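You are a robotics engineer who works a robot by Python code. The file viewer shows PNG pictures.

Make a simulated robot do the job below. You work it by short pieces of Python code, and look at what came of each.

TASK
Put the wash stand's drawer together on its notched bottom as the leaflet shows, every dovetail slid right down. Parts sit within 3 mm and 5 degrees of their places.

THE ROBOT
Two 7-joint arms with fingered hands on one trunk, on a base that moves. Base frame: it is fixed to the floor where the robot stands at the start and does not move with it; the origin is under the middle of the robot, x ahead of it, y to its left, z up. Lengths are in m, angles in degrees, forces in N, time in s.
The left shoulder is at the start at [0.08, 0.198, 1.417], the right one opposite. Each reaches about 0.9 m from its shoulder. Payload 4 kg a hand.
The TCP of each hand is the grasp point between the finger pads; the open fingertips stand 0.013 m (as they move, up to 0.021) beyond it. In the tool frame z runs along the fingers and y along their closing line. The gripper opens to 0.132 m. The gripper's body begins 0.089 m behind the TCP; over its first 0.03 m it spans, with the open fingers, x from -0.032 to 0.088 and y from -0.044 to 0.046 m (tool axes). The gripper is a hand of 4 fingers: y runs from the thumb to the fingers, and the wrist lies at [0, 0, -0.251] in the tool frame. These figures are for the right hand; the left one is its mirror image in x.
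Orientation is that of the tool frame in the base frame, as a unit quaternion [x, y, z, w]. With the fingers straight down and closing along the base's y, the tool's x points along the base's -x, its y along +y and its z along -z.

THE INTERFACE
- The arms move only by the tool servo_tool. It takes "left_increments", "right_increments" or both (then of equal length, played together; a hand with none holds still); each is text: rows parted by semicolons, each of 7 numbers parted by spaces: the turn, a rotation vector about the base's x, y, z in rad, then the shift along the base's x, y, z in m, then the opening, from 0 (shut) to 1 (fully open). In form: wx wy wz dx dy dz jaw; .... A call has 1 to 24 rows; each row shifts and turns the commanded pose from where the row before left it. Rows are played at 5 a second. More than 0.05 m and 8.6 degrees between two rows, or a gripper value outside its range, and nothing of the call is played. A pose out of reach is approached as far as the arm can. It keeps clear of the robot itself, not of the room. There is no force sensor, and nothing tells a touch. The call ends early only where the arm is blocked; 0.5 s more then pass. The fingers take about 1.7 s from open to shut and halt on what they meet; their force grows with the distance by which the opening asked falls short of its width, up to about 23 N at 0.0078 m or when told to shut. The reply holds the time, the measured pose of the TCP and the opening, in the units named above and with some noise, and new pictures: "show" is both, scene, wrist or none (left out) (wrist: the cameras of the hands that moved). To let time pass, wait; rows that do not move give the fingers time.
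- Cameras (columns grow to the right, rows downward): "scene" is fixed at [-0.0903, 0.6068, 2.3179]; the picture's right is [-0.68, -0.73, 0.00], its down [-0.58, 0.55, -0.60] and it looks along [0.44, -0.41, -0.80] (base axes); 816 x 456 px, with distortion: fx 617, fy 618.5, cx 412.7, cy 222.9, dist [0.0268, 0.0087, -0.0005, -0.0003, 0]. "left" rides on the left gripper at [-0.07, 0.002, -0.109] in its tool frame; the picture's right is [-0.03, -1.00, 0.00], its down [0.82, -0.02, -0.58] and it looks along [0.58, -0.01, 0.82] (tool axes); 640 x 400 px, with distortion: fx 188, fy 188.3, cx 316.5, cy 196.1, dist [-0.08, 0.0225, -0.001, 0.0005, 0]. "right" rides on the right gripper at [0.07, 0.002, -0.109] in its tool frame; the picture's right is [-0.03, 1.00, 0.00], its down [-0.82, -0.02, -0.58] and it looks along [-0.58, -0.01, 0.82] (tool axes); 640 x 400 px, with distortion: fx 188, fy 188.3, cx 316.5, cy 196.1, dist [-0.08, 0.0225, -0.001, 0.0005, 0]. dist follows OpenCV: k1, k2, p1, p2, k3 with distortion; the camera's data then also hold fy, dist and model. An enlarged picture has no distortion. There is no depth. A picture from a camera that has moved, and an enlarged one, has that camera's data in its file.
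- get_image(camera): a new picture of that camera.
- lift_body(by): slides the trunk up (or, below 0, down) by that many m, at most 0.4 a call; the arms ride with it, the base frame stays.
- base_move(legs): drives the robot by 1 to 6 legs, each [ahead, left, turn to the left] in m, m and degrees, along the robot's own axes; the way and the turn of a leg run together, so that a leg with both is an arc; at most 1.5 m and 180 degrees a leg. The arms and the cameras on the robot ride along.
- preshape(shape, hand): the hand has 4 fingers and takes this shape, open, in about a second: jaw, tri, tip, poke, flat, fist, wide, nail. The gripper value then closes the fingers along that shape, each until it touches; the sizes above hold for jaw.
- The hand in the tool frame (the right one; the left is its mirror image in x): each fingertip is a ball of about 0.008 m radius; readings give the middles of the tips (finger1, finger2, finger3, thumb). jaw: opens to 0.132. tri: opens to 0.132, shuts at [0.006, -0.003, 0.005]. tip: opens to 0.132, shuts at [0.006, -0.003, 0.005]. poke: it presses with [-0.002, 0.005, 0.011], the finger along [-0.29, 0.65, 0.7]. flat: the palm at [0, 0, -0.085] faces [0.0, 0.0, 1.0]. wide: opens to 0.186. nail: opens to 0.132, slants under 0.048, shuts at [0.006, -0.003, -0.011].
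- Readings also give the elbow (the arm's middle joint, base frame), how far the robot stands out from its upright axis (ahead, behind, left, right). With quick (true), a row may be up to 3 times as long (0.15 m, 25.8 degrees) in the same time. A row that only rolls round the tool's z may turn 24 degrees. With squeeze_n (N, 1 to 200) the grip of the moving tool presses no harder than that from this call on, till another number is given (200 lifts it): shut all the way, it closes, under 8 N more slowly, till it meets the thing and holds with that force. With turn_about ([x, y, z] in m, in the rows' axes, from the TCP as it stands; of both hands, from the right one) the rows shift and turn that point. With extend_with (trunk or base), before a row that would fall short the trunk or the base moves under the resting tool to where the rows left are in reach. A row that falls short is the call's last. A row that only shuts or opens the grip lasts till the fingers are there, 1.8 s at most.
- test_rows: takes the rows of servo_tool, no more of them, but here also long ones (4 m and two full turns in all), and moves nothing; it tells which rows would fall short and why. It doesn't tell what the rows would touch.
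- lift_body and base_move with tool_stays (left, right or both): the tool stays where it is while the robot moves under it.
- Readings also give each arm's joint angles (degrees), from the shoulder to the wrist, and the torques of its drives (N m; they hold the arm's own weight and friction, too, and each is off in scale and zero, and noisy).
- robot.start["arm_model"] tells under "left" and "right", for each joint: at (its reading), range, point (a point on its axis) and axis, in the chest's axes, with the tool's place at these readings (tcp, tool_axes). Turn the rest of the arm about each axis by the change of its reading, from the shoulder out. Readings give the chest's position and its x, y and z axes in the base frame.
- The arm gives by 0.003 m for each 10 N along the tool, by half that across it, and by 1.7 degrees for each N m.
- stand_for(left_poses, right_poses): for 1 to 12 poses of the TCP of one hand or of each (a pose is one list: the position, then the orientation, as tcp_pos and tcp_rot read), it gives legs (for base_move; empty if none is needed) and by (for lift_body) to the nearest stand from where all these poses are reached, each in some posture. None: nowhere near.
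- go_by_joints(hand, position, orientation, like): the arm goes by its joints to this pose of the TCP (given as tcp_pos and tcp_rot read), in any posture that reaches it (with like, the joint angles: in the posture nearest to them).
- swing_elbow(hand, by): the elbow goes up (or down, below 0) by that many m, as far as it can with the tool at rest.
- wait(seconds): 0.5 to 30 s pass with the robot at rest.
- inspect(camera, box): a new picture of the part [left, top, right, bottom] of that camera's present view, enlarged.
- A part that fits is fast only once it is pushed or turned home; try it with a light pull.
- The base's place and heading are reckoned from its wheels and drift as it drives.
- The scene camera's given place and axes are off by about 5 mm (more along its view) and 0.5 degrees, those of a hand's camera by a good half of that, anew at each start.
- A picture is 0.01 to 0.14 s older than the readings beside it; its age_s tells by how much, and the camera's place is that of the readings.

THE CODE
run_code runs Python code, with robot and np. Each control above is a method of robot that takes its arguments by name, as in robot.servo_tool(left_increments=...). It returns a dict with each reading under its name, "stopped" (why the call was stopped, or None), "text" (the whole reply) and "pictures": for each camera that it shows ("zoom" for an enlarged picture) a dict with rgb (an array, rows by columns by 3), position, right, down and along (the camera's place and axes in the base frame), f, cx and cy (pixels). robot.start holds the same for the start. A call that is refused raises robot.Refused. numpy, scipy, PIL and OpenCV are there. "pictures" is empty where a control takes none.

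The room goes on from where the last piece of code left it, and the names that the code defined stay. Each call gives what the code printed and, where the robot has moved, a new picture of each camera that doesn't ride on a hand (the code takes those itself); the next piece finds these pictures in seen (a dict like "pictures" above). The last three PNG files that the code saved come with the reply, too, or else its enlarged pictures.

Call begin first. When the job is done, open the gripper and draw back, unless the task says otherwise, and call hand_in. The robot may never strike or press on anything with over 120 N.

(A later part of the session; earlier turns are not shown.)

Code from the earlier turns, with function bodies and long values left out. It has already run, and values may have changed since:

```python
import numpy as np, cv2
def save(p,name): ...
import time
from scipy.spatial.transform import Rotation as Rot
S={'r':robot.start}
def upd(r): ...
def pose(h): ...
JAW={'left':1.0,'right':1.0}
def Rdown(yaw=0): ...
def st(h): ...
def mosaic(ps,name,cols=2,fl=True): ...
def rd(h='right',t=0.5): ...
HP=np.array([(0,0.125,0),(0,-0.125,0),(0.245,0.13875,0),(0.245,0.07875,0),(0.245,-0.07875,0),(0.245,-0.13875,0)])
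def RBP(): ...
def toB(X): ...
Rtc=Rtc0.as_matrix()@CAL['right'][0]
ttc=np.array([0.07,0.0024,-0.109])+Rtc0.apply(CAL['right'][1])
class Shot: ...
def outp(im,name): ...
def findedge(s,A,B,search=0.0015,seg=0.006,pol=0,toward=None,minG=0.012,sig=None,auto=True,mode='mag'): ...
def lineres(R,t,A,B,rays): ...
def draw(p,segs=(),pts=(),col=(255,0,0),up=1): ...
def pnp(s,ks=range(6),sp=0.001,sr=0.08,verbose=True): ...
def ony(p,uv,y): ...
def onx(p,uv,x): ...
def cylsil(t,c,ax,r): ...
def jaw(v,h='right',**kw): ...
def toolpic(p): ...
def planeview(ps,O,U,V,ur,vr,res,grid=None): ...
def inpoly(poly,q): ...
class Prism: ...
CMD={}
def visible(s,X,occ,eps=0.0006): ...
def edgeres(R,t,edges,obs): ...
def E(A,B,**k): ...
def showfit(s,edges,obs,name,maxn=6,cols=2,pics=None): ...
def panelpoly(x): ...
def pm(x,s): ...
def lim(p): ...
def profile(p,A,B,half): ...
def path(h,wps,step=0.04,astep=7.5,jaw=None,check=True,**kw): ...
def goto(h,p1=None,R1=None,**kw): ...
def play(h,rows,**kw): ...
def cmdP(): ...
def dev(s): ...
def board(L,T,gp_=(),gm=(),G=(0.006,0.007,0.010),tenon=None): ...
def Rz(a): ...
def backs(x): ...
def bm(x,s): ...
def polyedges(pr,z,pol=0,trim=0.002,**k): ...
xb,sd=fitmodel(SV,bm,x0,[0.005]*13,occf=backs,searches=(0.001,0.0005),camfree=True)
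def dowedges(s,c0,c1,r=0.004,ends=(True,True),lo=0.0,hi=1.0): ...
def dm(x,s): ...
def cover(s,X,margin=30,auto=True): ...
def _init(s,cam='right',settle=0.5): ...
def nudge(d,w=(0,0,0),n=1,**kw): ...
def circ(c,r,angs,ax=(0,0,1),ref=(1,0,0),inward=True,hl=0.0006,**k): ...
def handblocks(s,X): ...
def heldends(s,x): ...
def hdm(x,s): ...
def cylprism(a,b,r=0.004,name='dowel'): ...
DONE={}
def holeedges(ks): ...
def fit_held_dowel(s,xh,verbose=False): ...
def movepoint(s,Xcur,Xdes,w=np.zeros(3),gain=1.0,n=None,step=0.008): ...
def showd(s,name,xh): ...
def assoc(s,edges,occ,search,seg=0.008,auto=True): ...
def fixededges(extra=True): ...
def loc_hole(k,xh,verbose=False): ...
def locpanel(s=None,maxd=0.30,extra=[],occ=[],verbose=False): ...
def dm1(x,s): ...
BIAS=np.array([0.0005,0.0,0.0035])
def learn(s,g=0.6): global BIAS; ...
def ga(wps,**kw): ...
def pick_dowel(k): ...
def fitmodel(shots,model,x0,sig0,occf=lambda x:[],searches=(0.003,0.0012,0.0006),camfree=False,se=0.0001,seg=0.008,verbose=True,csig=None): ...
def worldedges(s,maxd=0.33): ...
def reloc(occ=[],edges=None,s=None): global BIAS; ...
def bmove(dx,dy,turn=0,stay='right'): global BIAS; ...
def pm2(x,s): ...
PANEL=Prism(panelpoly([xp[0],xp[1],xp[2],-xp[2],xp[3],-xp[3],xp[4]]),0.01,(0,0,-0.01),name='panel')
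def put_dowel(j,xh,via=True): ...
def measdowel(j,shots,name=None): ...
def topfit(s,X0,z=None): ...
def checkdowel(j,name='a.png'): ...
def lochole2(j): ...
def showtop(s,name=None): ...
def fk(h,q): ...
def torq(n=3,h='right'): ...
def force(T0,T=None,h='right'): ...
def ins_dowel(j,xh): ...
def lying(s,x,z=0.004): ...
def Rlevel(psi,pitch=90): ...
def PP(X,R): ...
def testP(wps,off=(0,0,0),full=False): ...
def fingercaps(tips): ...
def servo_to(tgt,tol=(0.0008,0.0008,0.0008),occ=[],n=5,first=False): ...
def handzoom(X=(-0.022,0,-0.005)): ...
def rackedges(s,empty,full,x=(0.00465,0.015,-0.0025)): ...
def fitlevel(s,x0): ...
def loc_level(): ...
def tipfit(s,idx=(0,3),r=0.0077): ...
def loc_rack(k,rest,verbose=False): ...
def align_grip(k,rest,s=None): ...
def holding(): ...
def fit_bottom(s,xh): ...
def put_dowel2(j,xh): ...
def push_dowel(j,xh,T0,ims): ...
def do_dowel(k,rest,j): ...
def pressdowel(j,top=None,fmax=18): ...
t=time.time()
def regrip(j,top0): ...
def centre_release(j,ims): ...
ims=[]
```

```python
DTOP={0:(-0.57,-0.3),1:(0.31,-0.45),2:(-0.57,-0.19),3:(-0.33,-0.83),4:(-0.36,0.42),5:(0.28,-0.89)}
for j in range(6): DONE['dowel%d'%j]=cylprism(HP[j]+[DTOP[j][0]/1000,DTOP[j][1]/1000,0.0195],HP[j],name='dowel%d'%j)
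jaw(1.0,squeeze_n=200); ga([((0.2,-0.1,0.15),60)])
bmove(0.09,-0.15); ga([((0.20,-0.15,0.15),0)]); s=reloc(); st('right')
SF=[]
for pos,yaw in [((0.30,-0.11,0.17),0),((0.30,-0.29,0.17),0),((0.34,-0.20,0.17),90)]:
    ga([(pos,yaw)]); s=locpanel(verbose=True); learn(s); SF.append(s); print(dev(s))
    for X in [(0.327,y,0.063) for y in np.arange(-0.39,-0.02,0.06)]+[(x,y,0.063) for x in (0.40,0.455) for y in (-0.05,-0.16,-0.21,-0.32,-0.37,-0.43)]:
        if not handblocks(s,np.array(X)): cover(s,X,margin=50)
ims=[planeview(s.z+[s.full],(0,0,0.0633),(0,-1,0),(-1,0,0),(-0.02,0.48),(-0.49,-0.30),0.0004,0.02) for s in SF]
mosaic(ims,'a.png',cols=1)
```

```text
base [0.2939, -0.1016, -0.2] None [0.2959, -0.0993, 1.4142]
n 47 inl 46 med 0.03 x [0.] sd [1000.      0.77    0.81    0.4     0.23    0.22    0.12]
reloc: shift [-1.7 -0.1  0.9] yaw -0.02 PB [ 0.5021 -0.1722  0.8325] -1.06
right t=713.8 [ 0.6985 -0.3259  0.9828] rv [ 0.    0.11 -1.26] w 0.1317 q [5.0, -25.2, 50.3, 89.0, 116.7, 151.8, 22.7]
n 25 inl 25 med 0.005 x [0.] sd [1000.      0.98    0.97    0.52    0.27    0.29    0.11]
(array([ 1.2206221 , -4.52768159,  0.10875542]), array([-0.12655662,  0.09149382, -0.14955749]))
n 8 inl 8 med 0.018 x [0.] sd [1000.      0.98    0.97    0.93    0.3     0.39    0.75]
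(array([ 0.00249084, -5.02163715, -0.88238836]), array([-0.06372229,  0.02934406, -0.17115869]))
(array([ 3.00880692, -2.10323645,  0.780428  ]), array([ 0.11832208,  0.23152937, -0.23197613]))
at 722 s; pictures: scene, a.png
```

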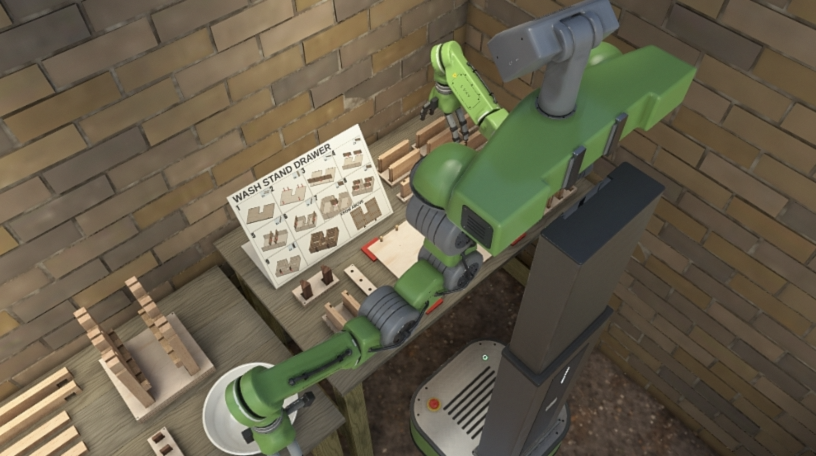

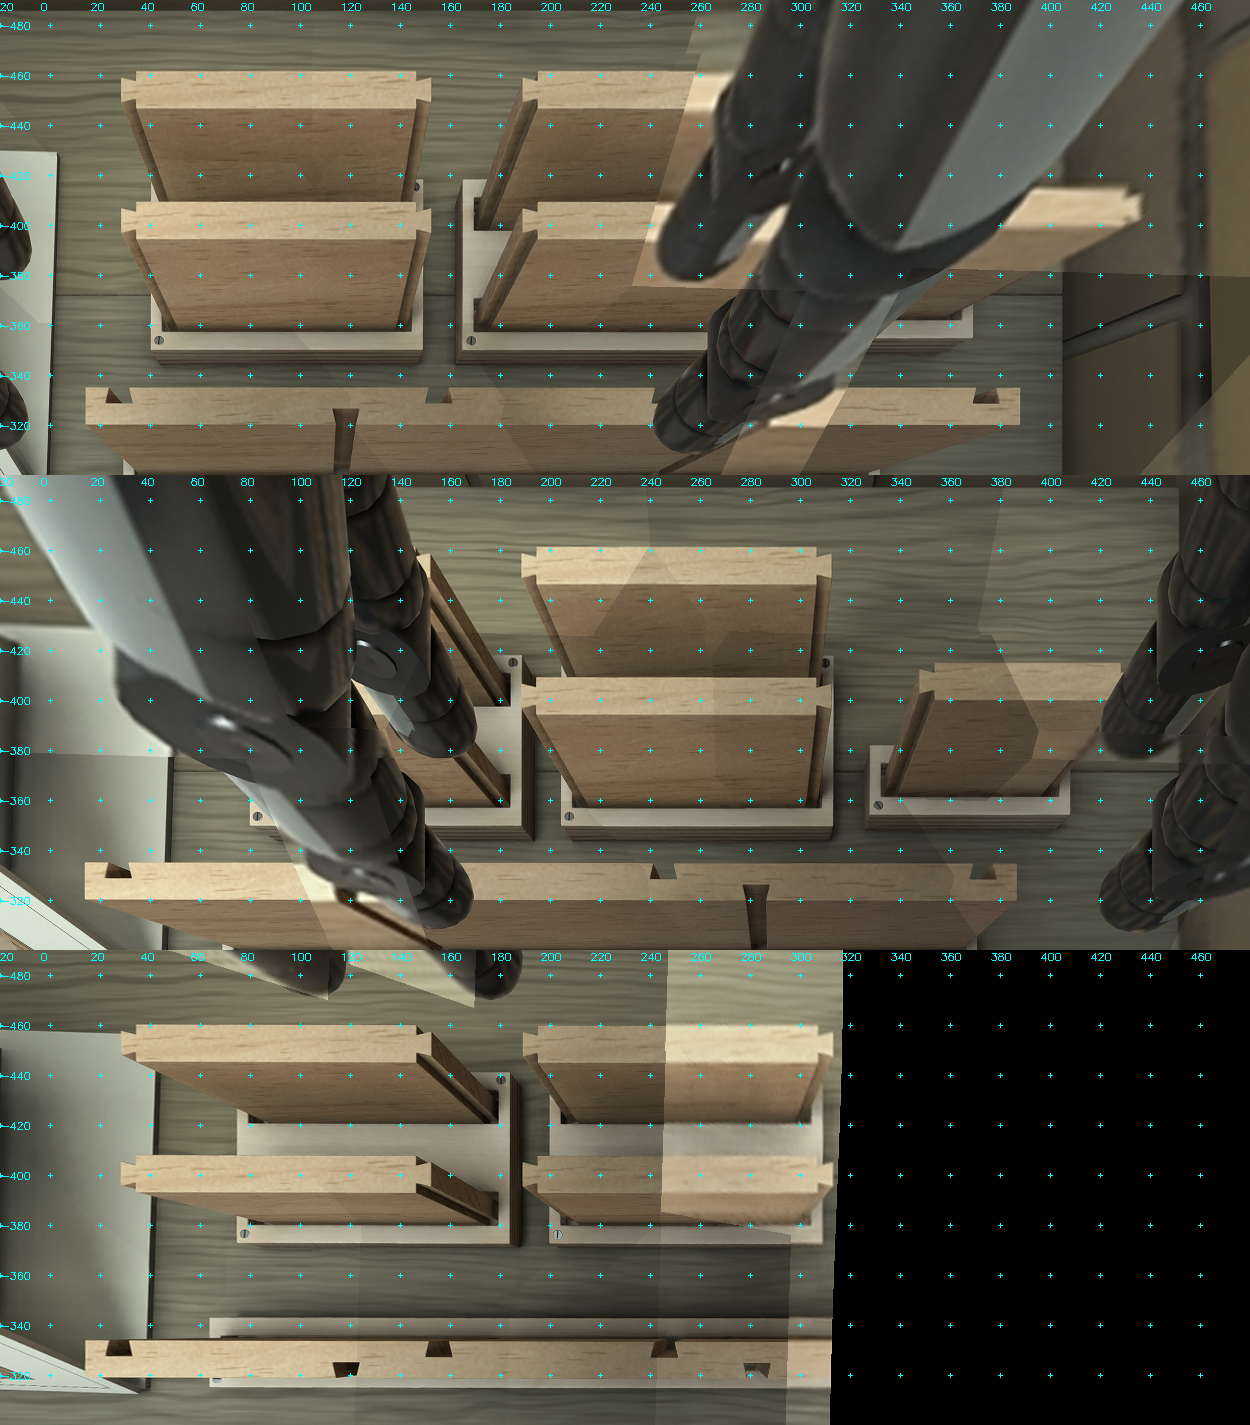

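```python
HB=0.0695; TB=0.0148; GR=(0.0063,0.00795,0.0109)
def rackparts(x):
    zt,L,g1,g2,g3,T,tl,tn,tt,Ld,Ln=x[:11]; out=[]
    # local x -> +Y, local y -> -X
    P=x[11:].reshape(-1,3)
    out.append(Prism(board(L,T,gm=(-g2,-g1,g1,g2),gp_=(-g3,g3),G=GR),HB,(P[0,0],P[0,1],zt-HB),Rz(np.pi/2+P[0,2]),name='front'))
    for i in range(1,5): out.append(Prism(board(Ld,T,tenon=(tl,tn,tt)),HB,(P[i,0],P[i,1],zt-HB),Rz(np.pi/2+P[i,2]),name='div%d'%(i-1)))
    out.append(Prism(board(Ln,T,tenon=(tl,tn,tt)),HB,(P[5,0],P[5,1],zt-HB),Rz(np.pi/2+P[5,2]),name='notch'))
    return out
x0=np.array([0.0637,0.3717,0.045,0.1725,0.082,0.0148,0.006,0.0067,0.0096,0.1116,0.0742, 0.3272,-0.2005,0, 0.4015,-0.0905,0, 0.4535,-0.0905,0, 0.4015,-0.2505,0, 0.4535,-0.2505,0, 0.407,-0.3905,0])
def rm(x,s): return sum([polyedges(p,p.h,pol=0,trim=0.0012,seg=0.012) for p in rackparts(x)],[])+polyedges(PANEL,0.01,pol=1,seg=0.012,maxd=0.33)
t=time.time(); S['shot']=None
xf,sd=fitmodel(SF,rm,x0,[0.002]*11+[0.002,0.002,0.01]*6,occf=lambda x:rackparts(x)+list(DONE.values()),searches=(0.002,0.001,0.0005),camfree=True); print(time.time()-t)
showfit(SF[0],rm(xf,0),fitmodel.OB[0],'a.png',4); showfit(SF[2],rm(xf,0),fitmodel.OB[2],'b.png',4)
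```

```text
n 579 inl 569 med 0.025 x [  64.03  371.67   45.    172.44   81.97   14.8     6.01    6.78    9.81  111.58   74.12  327.28 -200.33   -1.37  401.31  -90.46   -1.42  453.34  -90.49   -1.08  401.15 -250.41   -1.42  453.1
 -250.48   -1.27  406.94 -390.37   -1.41] sd [0.09 0.18 0.04 0.08 0.05 0.02 0.02 0.1  0.1  0.06 0.11 0.05 0.05 0.37 0.07 0.08 0.57 0.09 0.09 0.59 0.09 0.08 0.65 0.11 0.1  0.73 0.13 0.15 1.51 0.27 0.41 0.34 0.11 0.09 0.08 0.35 0.44 0.4  0.13
 0.11 0.13 0.36 0.5  0.39 0.15 0.1  0.14]
17.41146159172058
at 722 s; pictures: a.png, b.png
```

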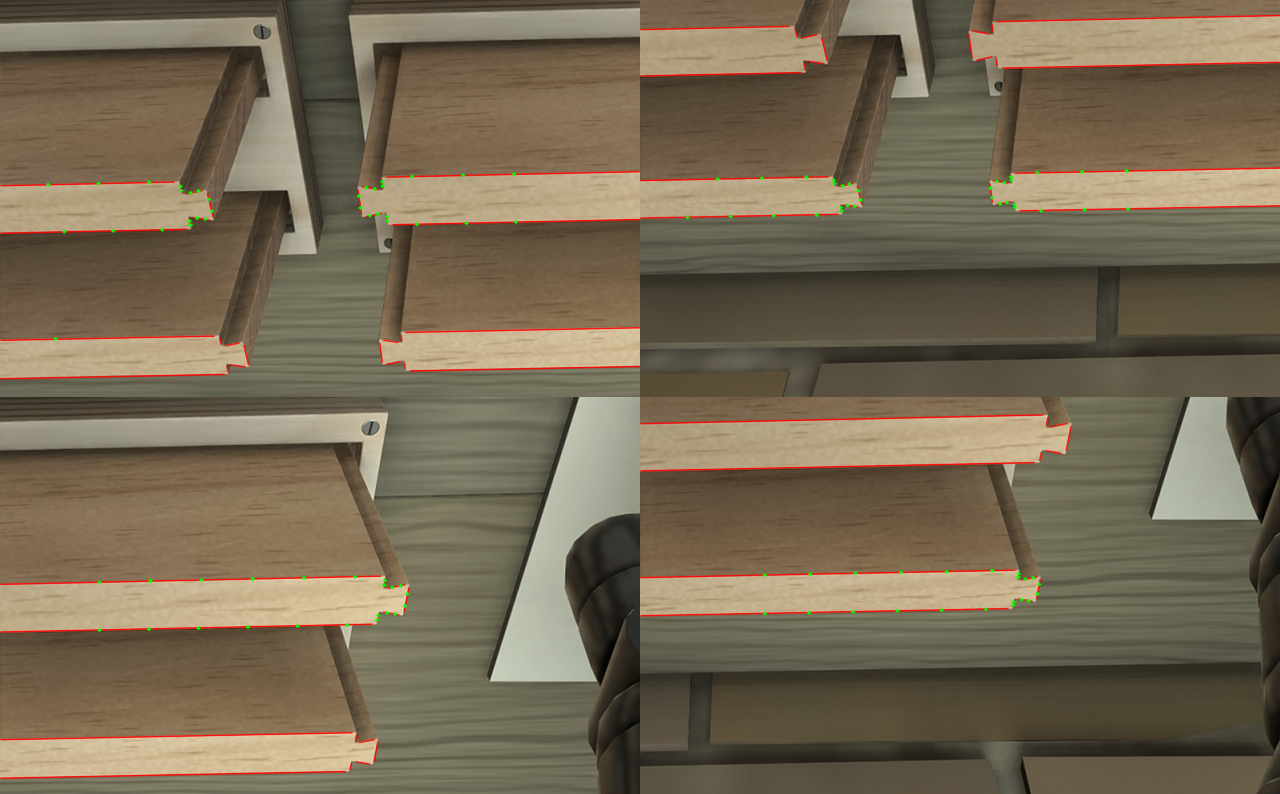

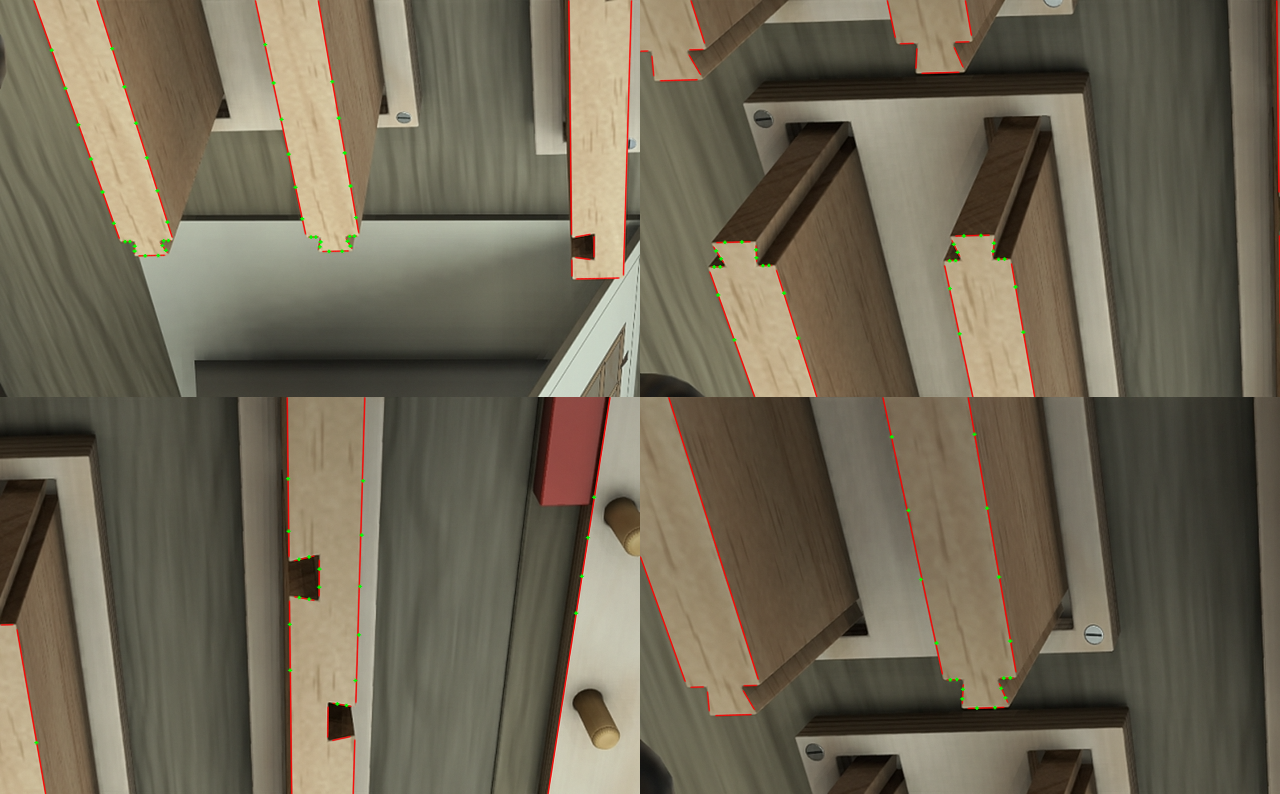

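```python
RACK={p.name:p for p in rackparts(xf)}
SS=[]
for pos,yaw in [((0.17,-0.34,0.19),0),((0.13,-0.30,0.19),-90)]:
    ga([(pos,yaw)]); s=locpanel(verbose=True); learn(s); SS.append(s); print(dev(s)); st('right')
    for X in [(x,y,0.063) for x in (0.0,0.06,0.12,0.18,0.24) for y in (-0.28,-0.33,-0.385,-0.435)]:
        if not handblocks(s,np.array(X)): cover(s,X,margin=50)
ims=[planeview(s.z+[s.full],(0,0,0.064),(0,-1,0),(-1,0,0),(0.25,0.48),(-0.28,0.04),0.0003,0.02) for s in SS]
mosaic(ims,'a.png',cols=2); save(s.full,'b.png')
```

```text
(array([-0.15769941,  0.50688922,  4.30120675]), array([ 0.17012935, -0.09416678, -0.07736437]))
right t=725.4 [ 0.6628 -0.5128  1.027 ] rv [ 0.23 -0.11 -1.15] w 0.1317 q [36.5, -26.8, 70.6, 69.9, 117.8, 150.8, -8.1]
n 7 inl 7 med 0.007 x [0.] sd [1000.      0.98    1.04    0.87    0.8     0.31    0.79]
(array([-0.45589037, -1.14076002,  2.56825809]), array([-0.42420696,  0.12457653, -0.13142475]))
right t=729.4 [ 0.6258 -0.475   1.0208] rv [ -0.38  -0.38 -91.13] w 0.1317 q [34.6, -40.2, 73.4, 80.3, 118.1, 149.7, 84.7]
at 729 s; pictures: scene, a.png, b.png
```

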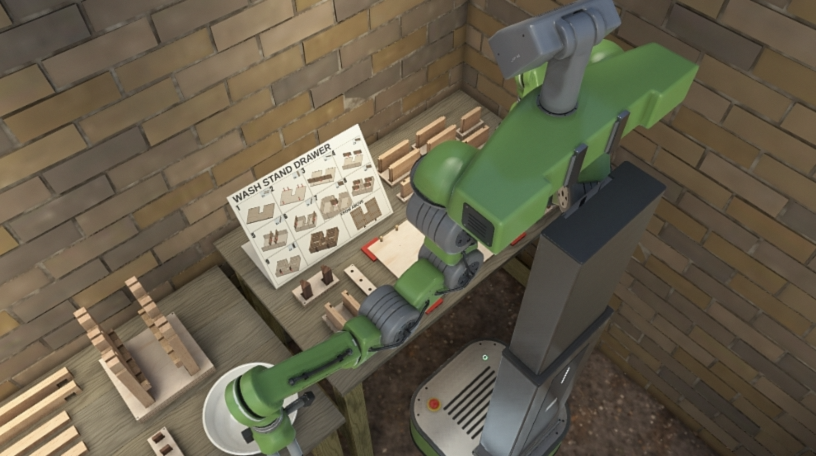

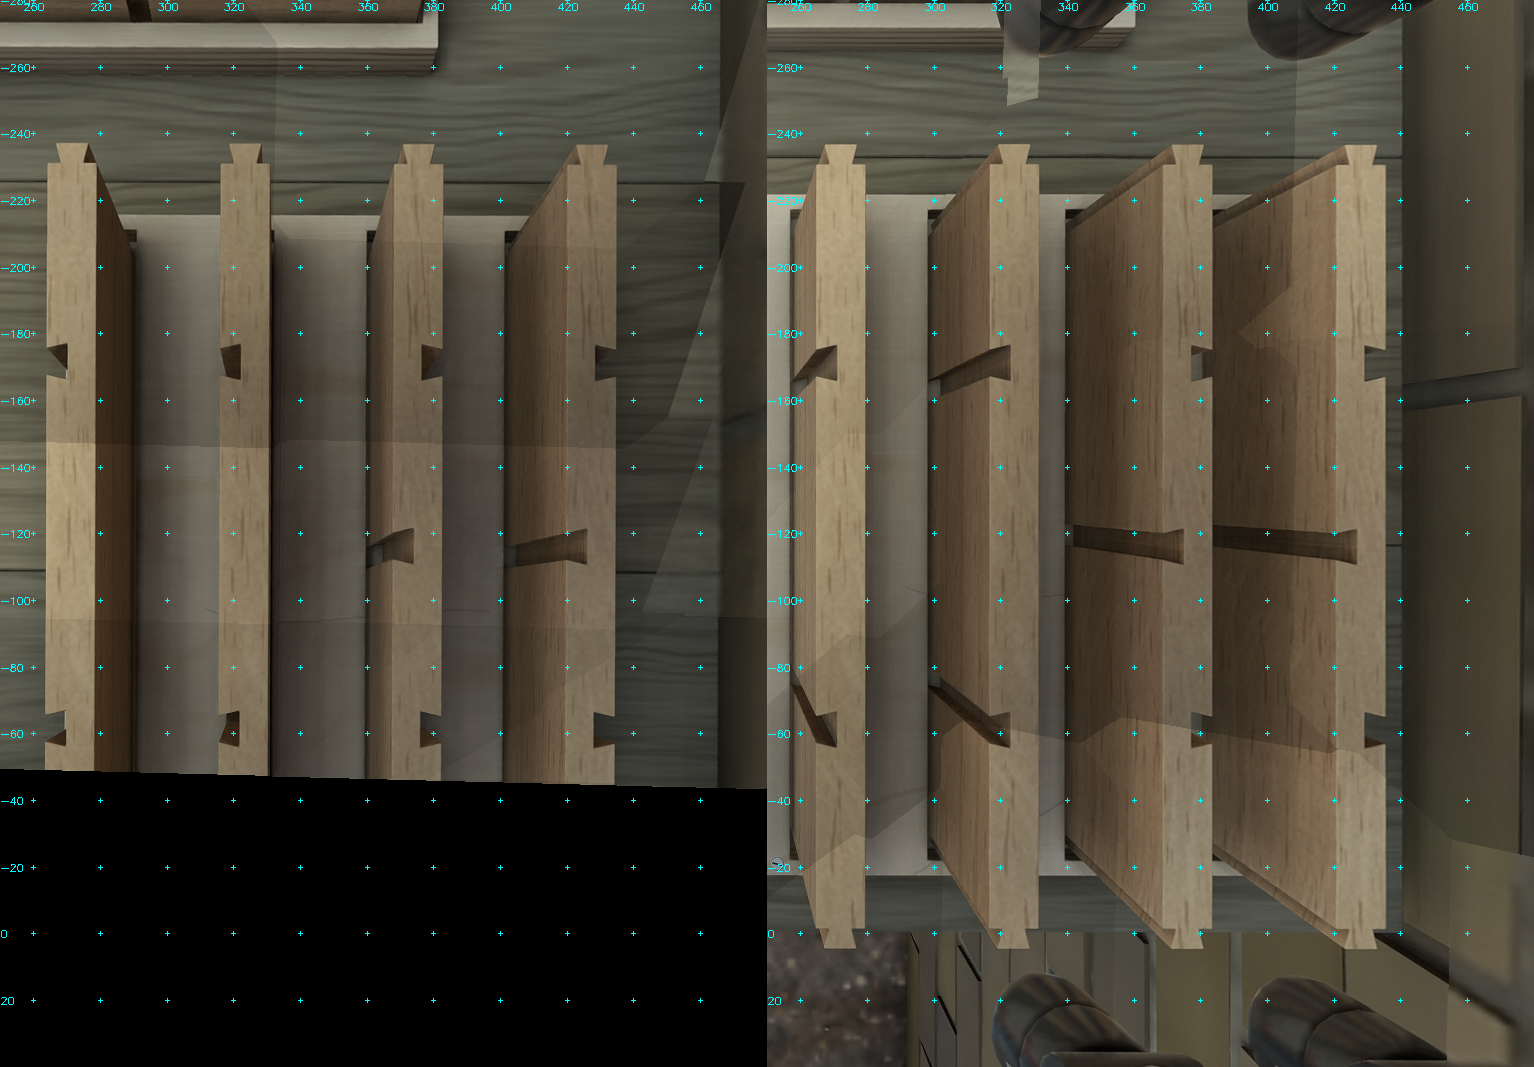

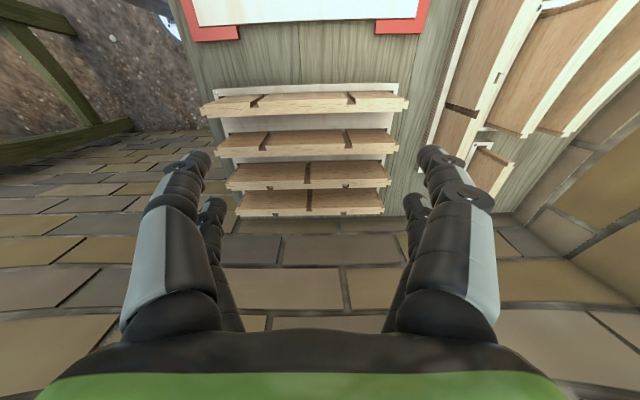

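```python
TN=(0.006,0.0068,0.0098)
def sideparts(x):
    L,g,g0=x[:3]; P=x[3:].reshape(-1,3); out=[]
    for i in range(4):
        poly=board(L,TB,gp_=(-g,g),G=GR,tenon=TN) if i<2 else board(L,TB,gm=(-g,g),gp_=(g0,),G=GR,tenon=TN)
        out.append(Prism(poly,0.07,(P[i,0],P[i,1],-0.006),Rz(P[i,2]),name='side%d'%i))
    return out
def sm(x,s): return sum([polyedges(p,p.h,pol=0,trim=0.0012,seg=0.012) for p in sideparts(x)],[])+polyedges(PANEL,0.01,pol=1,seg=0.012,maxd=0.36)
x0=np.array([0.2291,0.055,0]+sum([[0.116,-0.2718-0.052*i,0] for i in range(4)],[]))
xs,sd=fitmodel(SS,sm,x0,[0.002]*3+[0.002,0.002,0.01]*4,occf=lambda x:sideparts(x)+list(DONE.values()),searches=(0.002,0.001,0.0005),camfree=True)
for p in sideparts(xs): RACK[p.name]=p
# mirror check of the grooves about each wall's middle
def sm2(x,s):
    o=[]
    for i in range(4):
        p=RACK['side%d'%i]; g=(x[2*i],x[2*i+1])
        q=Prism(board(xs[0],TB,gp_=g,G=GR,tenon=TN) if i<2 else board(xs[0],TB,gm=g,gp_=(xs[2],),G=GR,tenon=TN),0.07,p.t,p.R,p.name); o+=polyedges(q,q.h,trim=0.0012,seg=0.05)
    return o
x2,sd=fitmodel(SS,sm2,[-0.055,0.055]*4,[0.002]*8,searches=(0.001,0.0005))
showfit(SS[1],sm(xs,0),fitmodel.OB[1],'a.png',4)
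```

```text
n 491 inl 490 med 0.032 x [ 229.22   55.02   -0.    116.88 -271.96   -1.69  116.81 -323.96   -2.1   116.7  -375.98   -2.    116.59 -427.97   -1.98] sd [0.16 0.04 0.03 0.12 0.06 0.34 0.12 0.09 0.37 0.13 0.12 0.41 0.13 0.15 0.46 0.41 0.57 0.34 0.19 0.16 0.16 0.37 0.38 0.27 0.17 0.12 0.15]
n 276 inl 275 med 0.034 x [-54.99  54.99 -55.05  55.04 -55.02  55.02 -55.03  55.02] sd [0.04 0.04 0.04 0.04 0.04 0.04 0.04 0.04]
at 729 s; pictures: a.png
```

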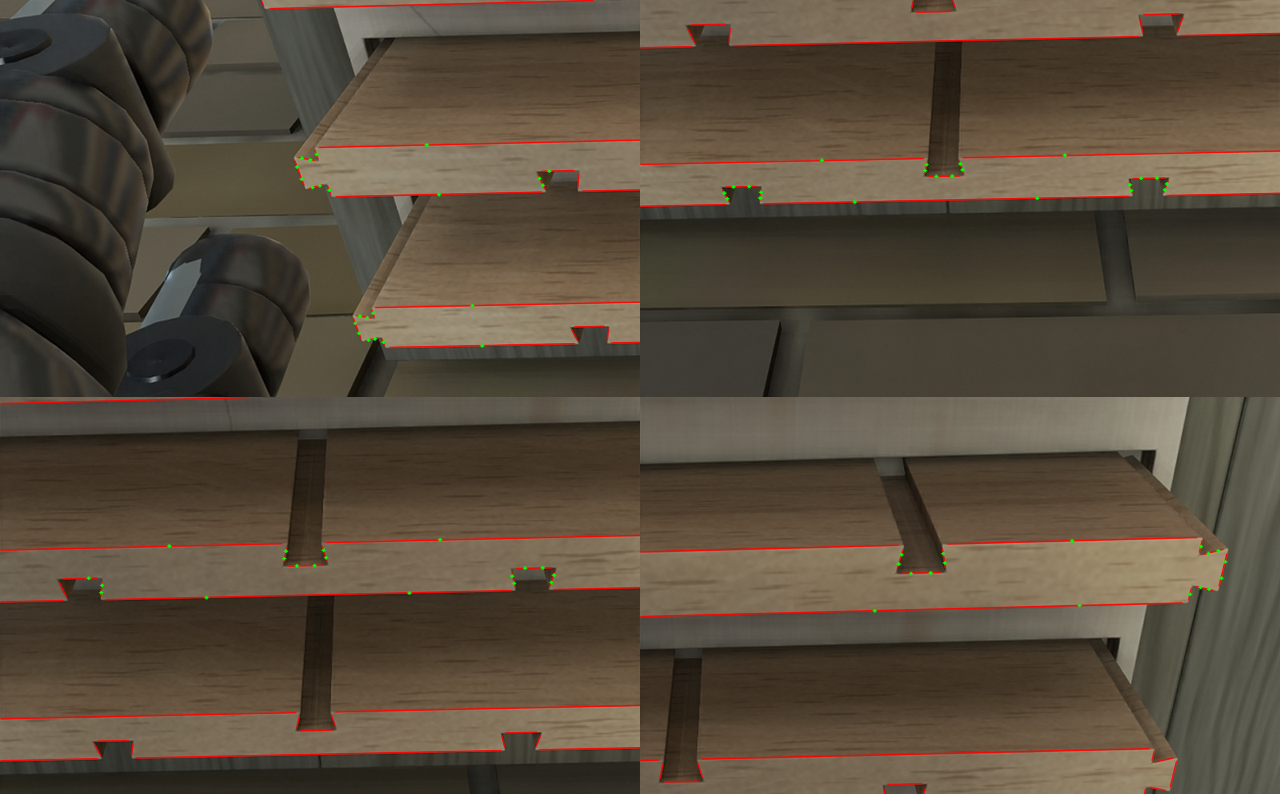

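```python
HB=0.07
for i,p in enumerate(backs(xb)): RACK[p.name]=Prism(board(0.1542,TB,gm=(-0.06375,0.06375),G=GR),HB,(p.t[0],p.t[1],-0.006),p.R,p.name)
for k,p in RACK.items(): p.h=HB; p.t[2]=-0.006
U,_,Vt=np.linalg.svd(np.array([[-0.025,0.816,0.577],[-1,-0.021,-0.014],[0,-0.577,0.817]])); RtcL=U@Vt; ttcL=np.array([-0.07,0.002,-0.109])
def handcaps(tips,left=False):
    C=list(fingercaps(tips))
    for z in np.arange(-0.10,-0.29,-0.025): C.append([0,0,z,0.052])
    return np.array(C)
def handblocks(s,X):
    if getattr(s,'nohand',False): return False
    if not hasattr(s,'caps'):
        s.caps=fingercaps(s.tips); Rm,tm=(Rtc,ttc) if s.cam=='right' else (RtcL,ttcL)
        s.caps[:,:3]=(s.caps[:,:3]-tm)@Rm
        if s.cam=='left': s.caps[:,3]+=0.002
    c=s.R.T@(X-s.t); L=np.linalg.norm(c); d=c/L
    if c[2]<0.02 or c[1]/c[2]>0.64: return True
    u=np.clip(s.caps[:,:3]@d,0,L)
    if (np.linalg.norm(s.caps[:,:3]-u[:,None]*d,axis=1)<s.caps[:,3]).any(): return True
    if getattr(s,'other',None) is not None:
        d=(X-s.t)/L; q=s.other[:,:3]-s.t; u=np.clip(q@d,0,L)
        if (np.linalg.norm(q-u[:,None]*d,axis=1)<s.other[:,3]).any(): return True
    return False
def setother(sl,sr):
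    pt,Rt=sr.tool(); C=handcaps(sr.tips); C=np.r_[C,[[0.07,0.002,-0.115,0.03]]]; C[:,:3]=Rt.apply(C[:,:3])+pt; sl.other=C
def partedges(pr,s,top=True,vert=True,bot=True,seg=0.014,maxd=0.42):
    o=polyedges(pr,pr.h,trim=0.0012,seg=seg,maxd=maxd) if top else []
    c=(s.t0-pr.t0)@pr.R0 if hasattr(pr,'t0') else (s.t0-pr.t)@pr.R
    a=pr.poly; b=np.roll(a,-1,0); e=b-a; L=np.linalg.norm(e,axis=1); nrm=np.c_[e[:,1],-e[:,0]]/L[:,None]
    facing=((c[:2]-a)*nrm).sum(1)/np.linalg.norm(np.c_[c[:2]-a,np.full(len(a),c[2])],axis=1)
    for i in range(len(a)):
        if bot and facing[i]>0.08 and L[i]>0.012:
            d=e[i]/L[i]; o.append(E(pr.w([*(a[i]+d*0.002),0]),pr.w([*(b[i]-d*0.002),0]),own=pr.name,seg=seg,maxd=maxd,kind='bot'))
        convex=e[i-1][0]*e[i][1]-e[i-1][1]*e[i][0]>0
        if vert and convex and max(facing[i],facing[i-1])>0.08:
            o.append(E(pr.w([*a[i],0.004]),pr.w([*a[i],pr.h-0.003]),own=pr.name,seg=0.011,maxd=maxd,kind='vert',minG=0.02,smax=0.002))
    return o
def moved(pr,x):
    c=pr.t+pr.R@[0,0,pr.h/2]; R=Rot.from_rotvec(x[3:6]).as_matrix()@pr.R
    q=Prism(pr.poly,pr.h,c+x[:3]-R@[0,0,pr.h/2],R,pr.name); q.t0,q.R0=getattr(pr,'t0',pr.t),getattr(pr,'R0',pr.R); return q
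def builtedges(s,maxd=0.33,bot=False):
    o=polyedges(PANEL,0.01,pol=0 if len(DONE)>6 else 1,seg=0.016,maxd=maxd,minG=0.03)
    for k,p in DONE.items():
        if not k.startswith('dowel'): o+=polyedges(p,p.h,trim=0.0012,seg=0.016,maxd=maxd)
    return o
def locrackpart(name,others=[],verbose=False,maxd=0.28):
    s=Shot(); m=sum([polyedges(RACK[k],HB,trim=0.0012,seg=0.014,maxd=maxd) for k in [name]+others],[])
    fitmodel([s],lambda x,s:m,[0],[1],occf=lambda x:list(RACK.values()),searches=(0.004,0.0015,0.0005),camfree=True,verbose=verbose,csig=[0.001,0.001,0.002,0.0015,0.0015,0.0008])
    s.m=m; s.ob=fitmodel.OB[0]; s.sd=fitmodel.sd[-3:]; return s
PC=np.array([0.0007,0.0007,0.005])   # middle of the four pads in my tool frame
def approach(name,yaw,depth,w=0.21,others=[],du=0.0):
    p=RACK[name]; R=Rdown(yaw); pyaw=np.degrees(np.arctan2(p.R[1,0],p.R[0,0])); R=Rdown(yaw+((pyaw-yaw+45)%90-45))
    tgt=p.w([du,0,p.h-depth])-R.apply(PC); c=cmdP()[0]; jaw(w,squeeze_n=200)
    ga([((c[0],c[1],max(c[2],0.125)),cmdP()[1]),((tgt[0],tgt[1],0.125),R),((tgt[0],tgt[1],0.095),R)])
    s=locrackpart(name,others); learn(s,0.8); print('hover',dev(s),len(s.ob),(s.sd*1000).round(2)); assert len(s.ob)>20
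    dw=(R*s.tool()[1].inv()).as_rotvec(); nudge((0,0,0),np.degrees(dw))
    ga([(tgt,)],step=0.012)
    for i in range(5):
        s=locrackpart(name,others); e=s.tool()[0]-tgt; et=R.inv().apply(e); print('  grip err (tool)',(et*1000).round(2),np.degrees((s.tool()[1]*R.inv()).as_rotvec()).round(2),len(s.ob))
        if abs(et[1])<0.0006 and abs(et[0])<0.0015 and abs(et[2])<0.0015: break
        nudge(-e*0.65)
    return s
ga([((0.2,-0.25,0.16),0),((0.3,-0.2,0.14),90)])
s=approach('front',90,0.02,w=0.24,others=['div0','div2']); save(s.full,'a.png'); showfit(s,s.m,s.ob,'b.png',4); st('right')
```

```text
hover (array([ 0.15343835, -0.74329437, -0.50118597]), array([-0.06515464,  0.04715012, -0.02722218])) 83 [0.1  0.06 0.08]
  grip err (tool) [ 0.9  -1.59 -0.53] [-0.03 -0.01 -0.02] 63
  grip err (tool) [-0.48 -0.44 -0.07] [-0.06  0.04 -0.04] 61
right t=743.1 [ 0.8256 -0.3788  0.8809] rv [-0.13  0.13 88.87] w 0.031 q [9.9, -0.5, 54.7, 31.9, 147.3, 104.1, -41.6]
at 743 s; pictures: scene, a.png, b.png
```

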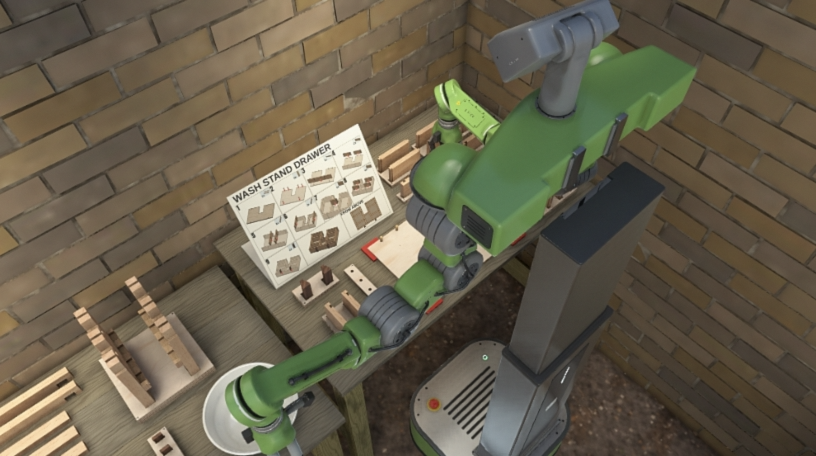

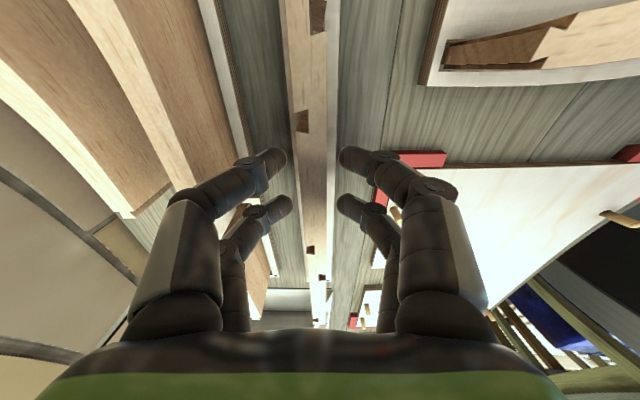

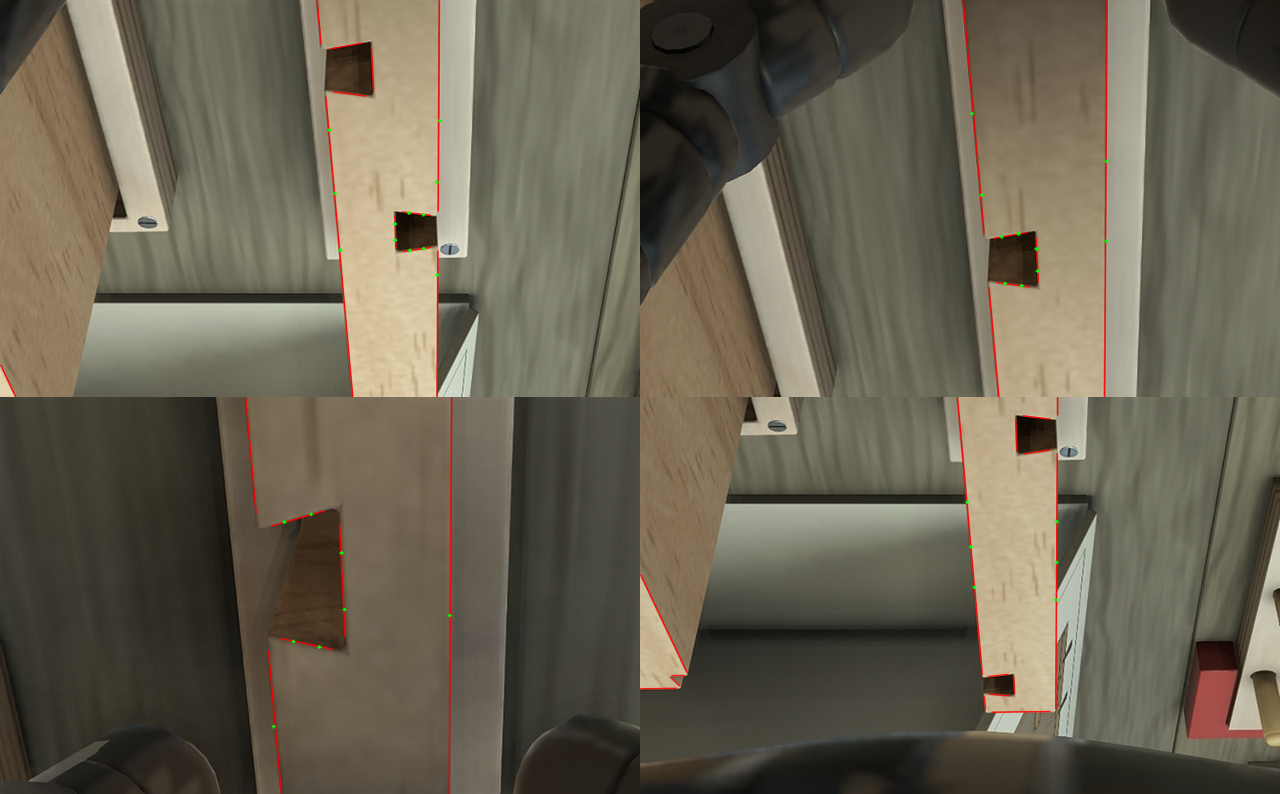

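```python
HELD={}
def to_tool(s,pr):
    pt,Rt=s.tool(); M=Rt.as_matrix(); return M.T@pr.R,M.T@(pr.t-pt)
def from_tool(s,rel=None):
    pt,Rt=s.tool(); M=Rt.as_matrix(); R,t=rel or HELD['rel']; return Prism(HELD['poly'],HB,pt+M@t,M@R,HELD['name'])
def relstr(rel=None):
    R,t=rel or HELD['rel']; top=t+R@[0,0,HB]; a=Rot.from_matrix(R@HELD['R0'].T).as_rotvec()
    return 'top in tool '+str((top*1000).round(2))+' turn(tool xyz) '+str(np.degrees(a).round(2))
def refit_held(s,sig=(0.002,0.002,0.002,0.02,0.03,0.02),verbose=False,searches=(0.003,0.001,0.0005)):
    pr=from_tool(s); M=s.tool()[1].as_matrix()
    mv=lambda x: moved(pr,np.r_[M@x[:3],M@x[3:]])
    x,sd=fitmodel([s],lambda x,s:partedges(mv(x),s),np.zeros(6),sig,occf=lambda x:[mv(x)],searches=searches,verbose=verbose)
    q=mv(x); HELD['rel']=to_tool(s,q); s.hm=partedges(q,s); s.hob=fitmodel.OB[0]; s.hsd=sd
    return q
def grab(name,s,lift=0.025,sq=200):
    pr=RACK.pop(name); HELD.clear(); HELD.update(name=name,poly=pr.poly,rel=to_tool(s,pr)); HELD['R0']=np.round(HELD['rel'][0]); print('before',relstr())
    T0=torq(2); jaw(0.0,squeeze_n=sq); rd(); print(S['r']['right_width'],S['r']['right_fingertips'])
    nudge((0,0,0.006),n=3); print('F',force(T0).round(1))
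    nudge((0,0,lift-0.006),n=4); print('F',force(T0).round(1))
    s=Shot(); q=refit_held(s,verbose=True); print('after',relstr()); return s
s=grab('front',s); save(s.full,'a.png'); showfit(s,s.hm,s.hob,'b.png',4)
```

```text
before top in tool [  1.19   1.15 -14.92] turn(tool xyz) [ 0.04 -0.06 -0.04]
0.0106 [[0.0183, 0.0132, 0.0047], [-0.0175, 0.0122, 0.0048], [-0.0176, -0.0117, 0.0046], [0.0192, -0.0121, 0.0043]]
F [ 0.1  0.  -2.5]
F [ 0.3 -0.  -3. ]
n 61 inl 58 med 0.039 x [ 0.02 -0.04 -0.9  12.25 -2.35  4.89] sd [0.08 0.05 0.12 1.47 1.51 0.27]
after top in tool [  1.29   1.54 -15.82] turn(tool xyz) [ 0.74 -0.19  0.24]
at 751 s; pictures: scene, a.png, b.png
```

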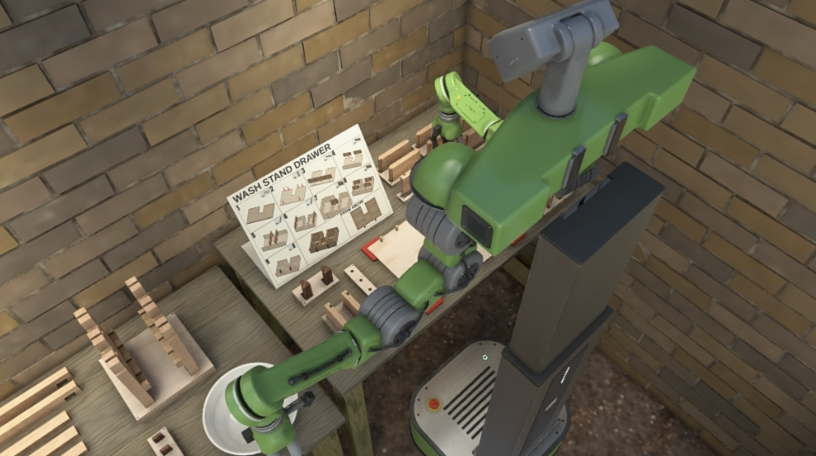

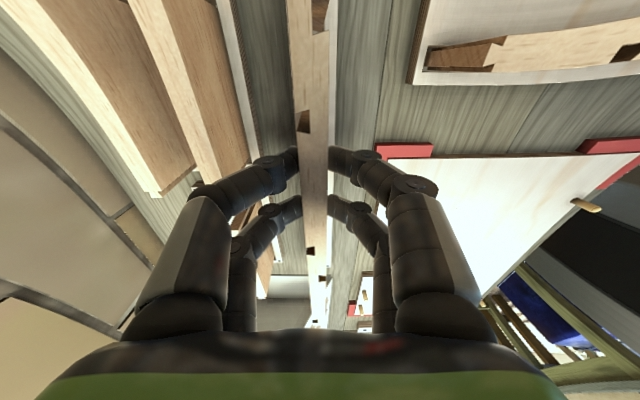

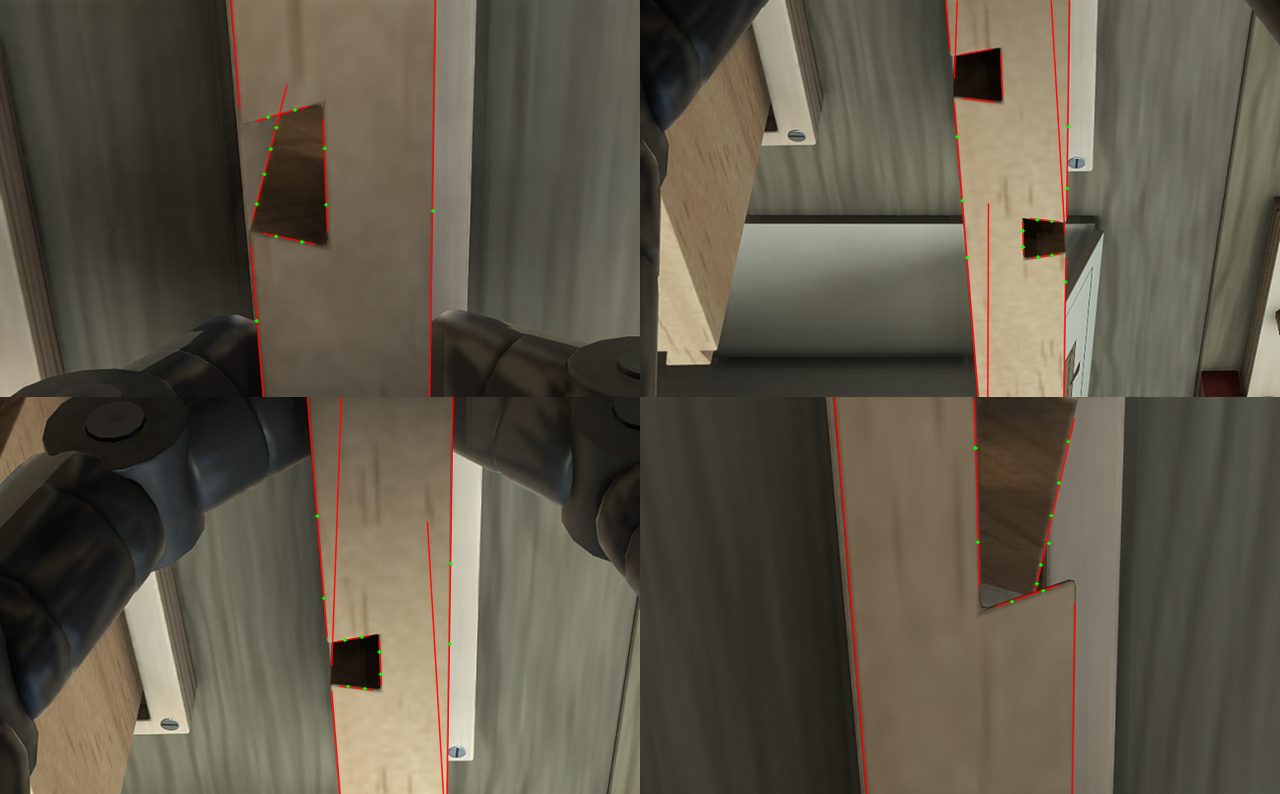

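```python
c=cmdP()[0]+BIAS
ga([((c[0],c[1],0.135),90),((0.20,-0.10,0.135),90)],step=0.025)
bmove(-0.17,0.10)
ga([((0.10,0.0,0.125),90)],step=0.025)
s=Shot(); q=refit_held(s); print(relstr()); s=reloc(occ=[q],s=s); st('right')
def lpath(wps,**kw): return path('left',[(toB(X),RBP()*R) for X,R in wps],**kw)
def Rleft(yaw,pitch): # camera looks along (yaw+180) ; fingers pitched that way
    return Rot.from_euler('z',yaw,degrees=True)*Rot.from_euler('y',pitch,degrees=True)*Rdown(0)
def larc(angs,z=1.09):
    x,y,_=S['r']['robot x, y, heading']
    return [((x+0.08+0.44*np.cos(np.radians(a)),y+0.2+0.44*np.sin(np.radians(a)),z),Rdown(170+a)) for a in angs]
CMD['left']=pose('left'); print(CMD['left'][0])
path('left',larc((75,60,45,30,15))); st('left')
lpath([((0.12,0.33,0.20),Rleft(120,0)),((0.11,0.31,0.15),Rleft(68,20))]); st('left')
r=upd(robot.preshape(shape='wide',hand='left')); JAW['left']=1.0
sl=Shot('left'); save(sl.full,'a.png'); print(sl.t)
```

```text
base [0.1244, -0.0012, -0.1] None [0.1315, 0.0007, 1.4228]
top in tool [  1.24   1.3  -15.72] turn(tool xyz) [ 0.45 -0.19  0.21]
n 35 inl 35 med 0.019 x [0.] sd [1000.      0.7     0.7     0.5     0.21    0.17    0.06]
reloc: shift [ 2.5 -1.5  1. ] yaw -0.09 PB [ 0.4995 -0.1708  0.8325] -0.97
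right t=760.4 [ 0.6018 -0.1729  0.9565] rv [-0.13  0.   88.95] w 0.0105 q [-3.7, -22.2, 71.9, 51.3, 135.4, 126.1, -39.9]
[0.2077 0.6377 1.0825]
left t=764.2 [0.6283 0.3133 1.0862] rv [  -0.18   -0.18 -174.96] w 0.1315 q [15.6, -9.9, 80.4, 44.4, 115.2, 153.7, 14.7]
left t=768.6 [0.6161 0.1342 0.9829] rv [-11.58  17.92  66.33] w 0.1315 q [2.5, -11.3, 73.2, 34.5, 150.2, 132.3, -70.4]
[0.14869646 0.4049738  0.22874422]
at 770 s; pictures: scene, a.png
```

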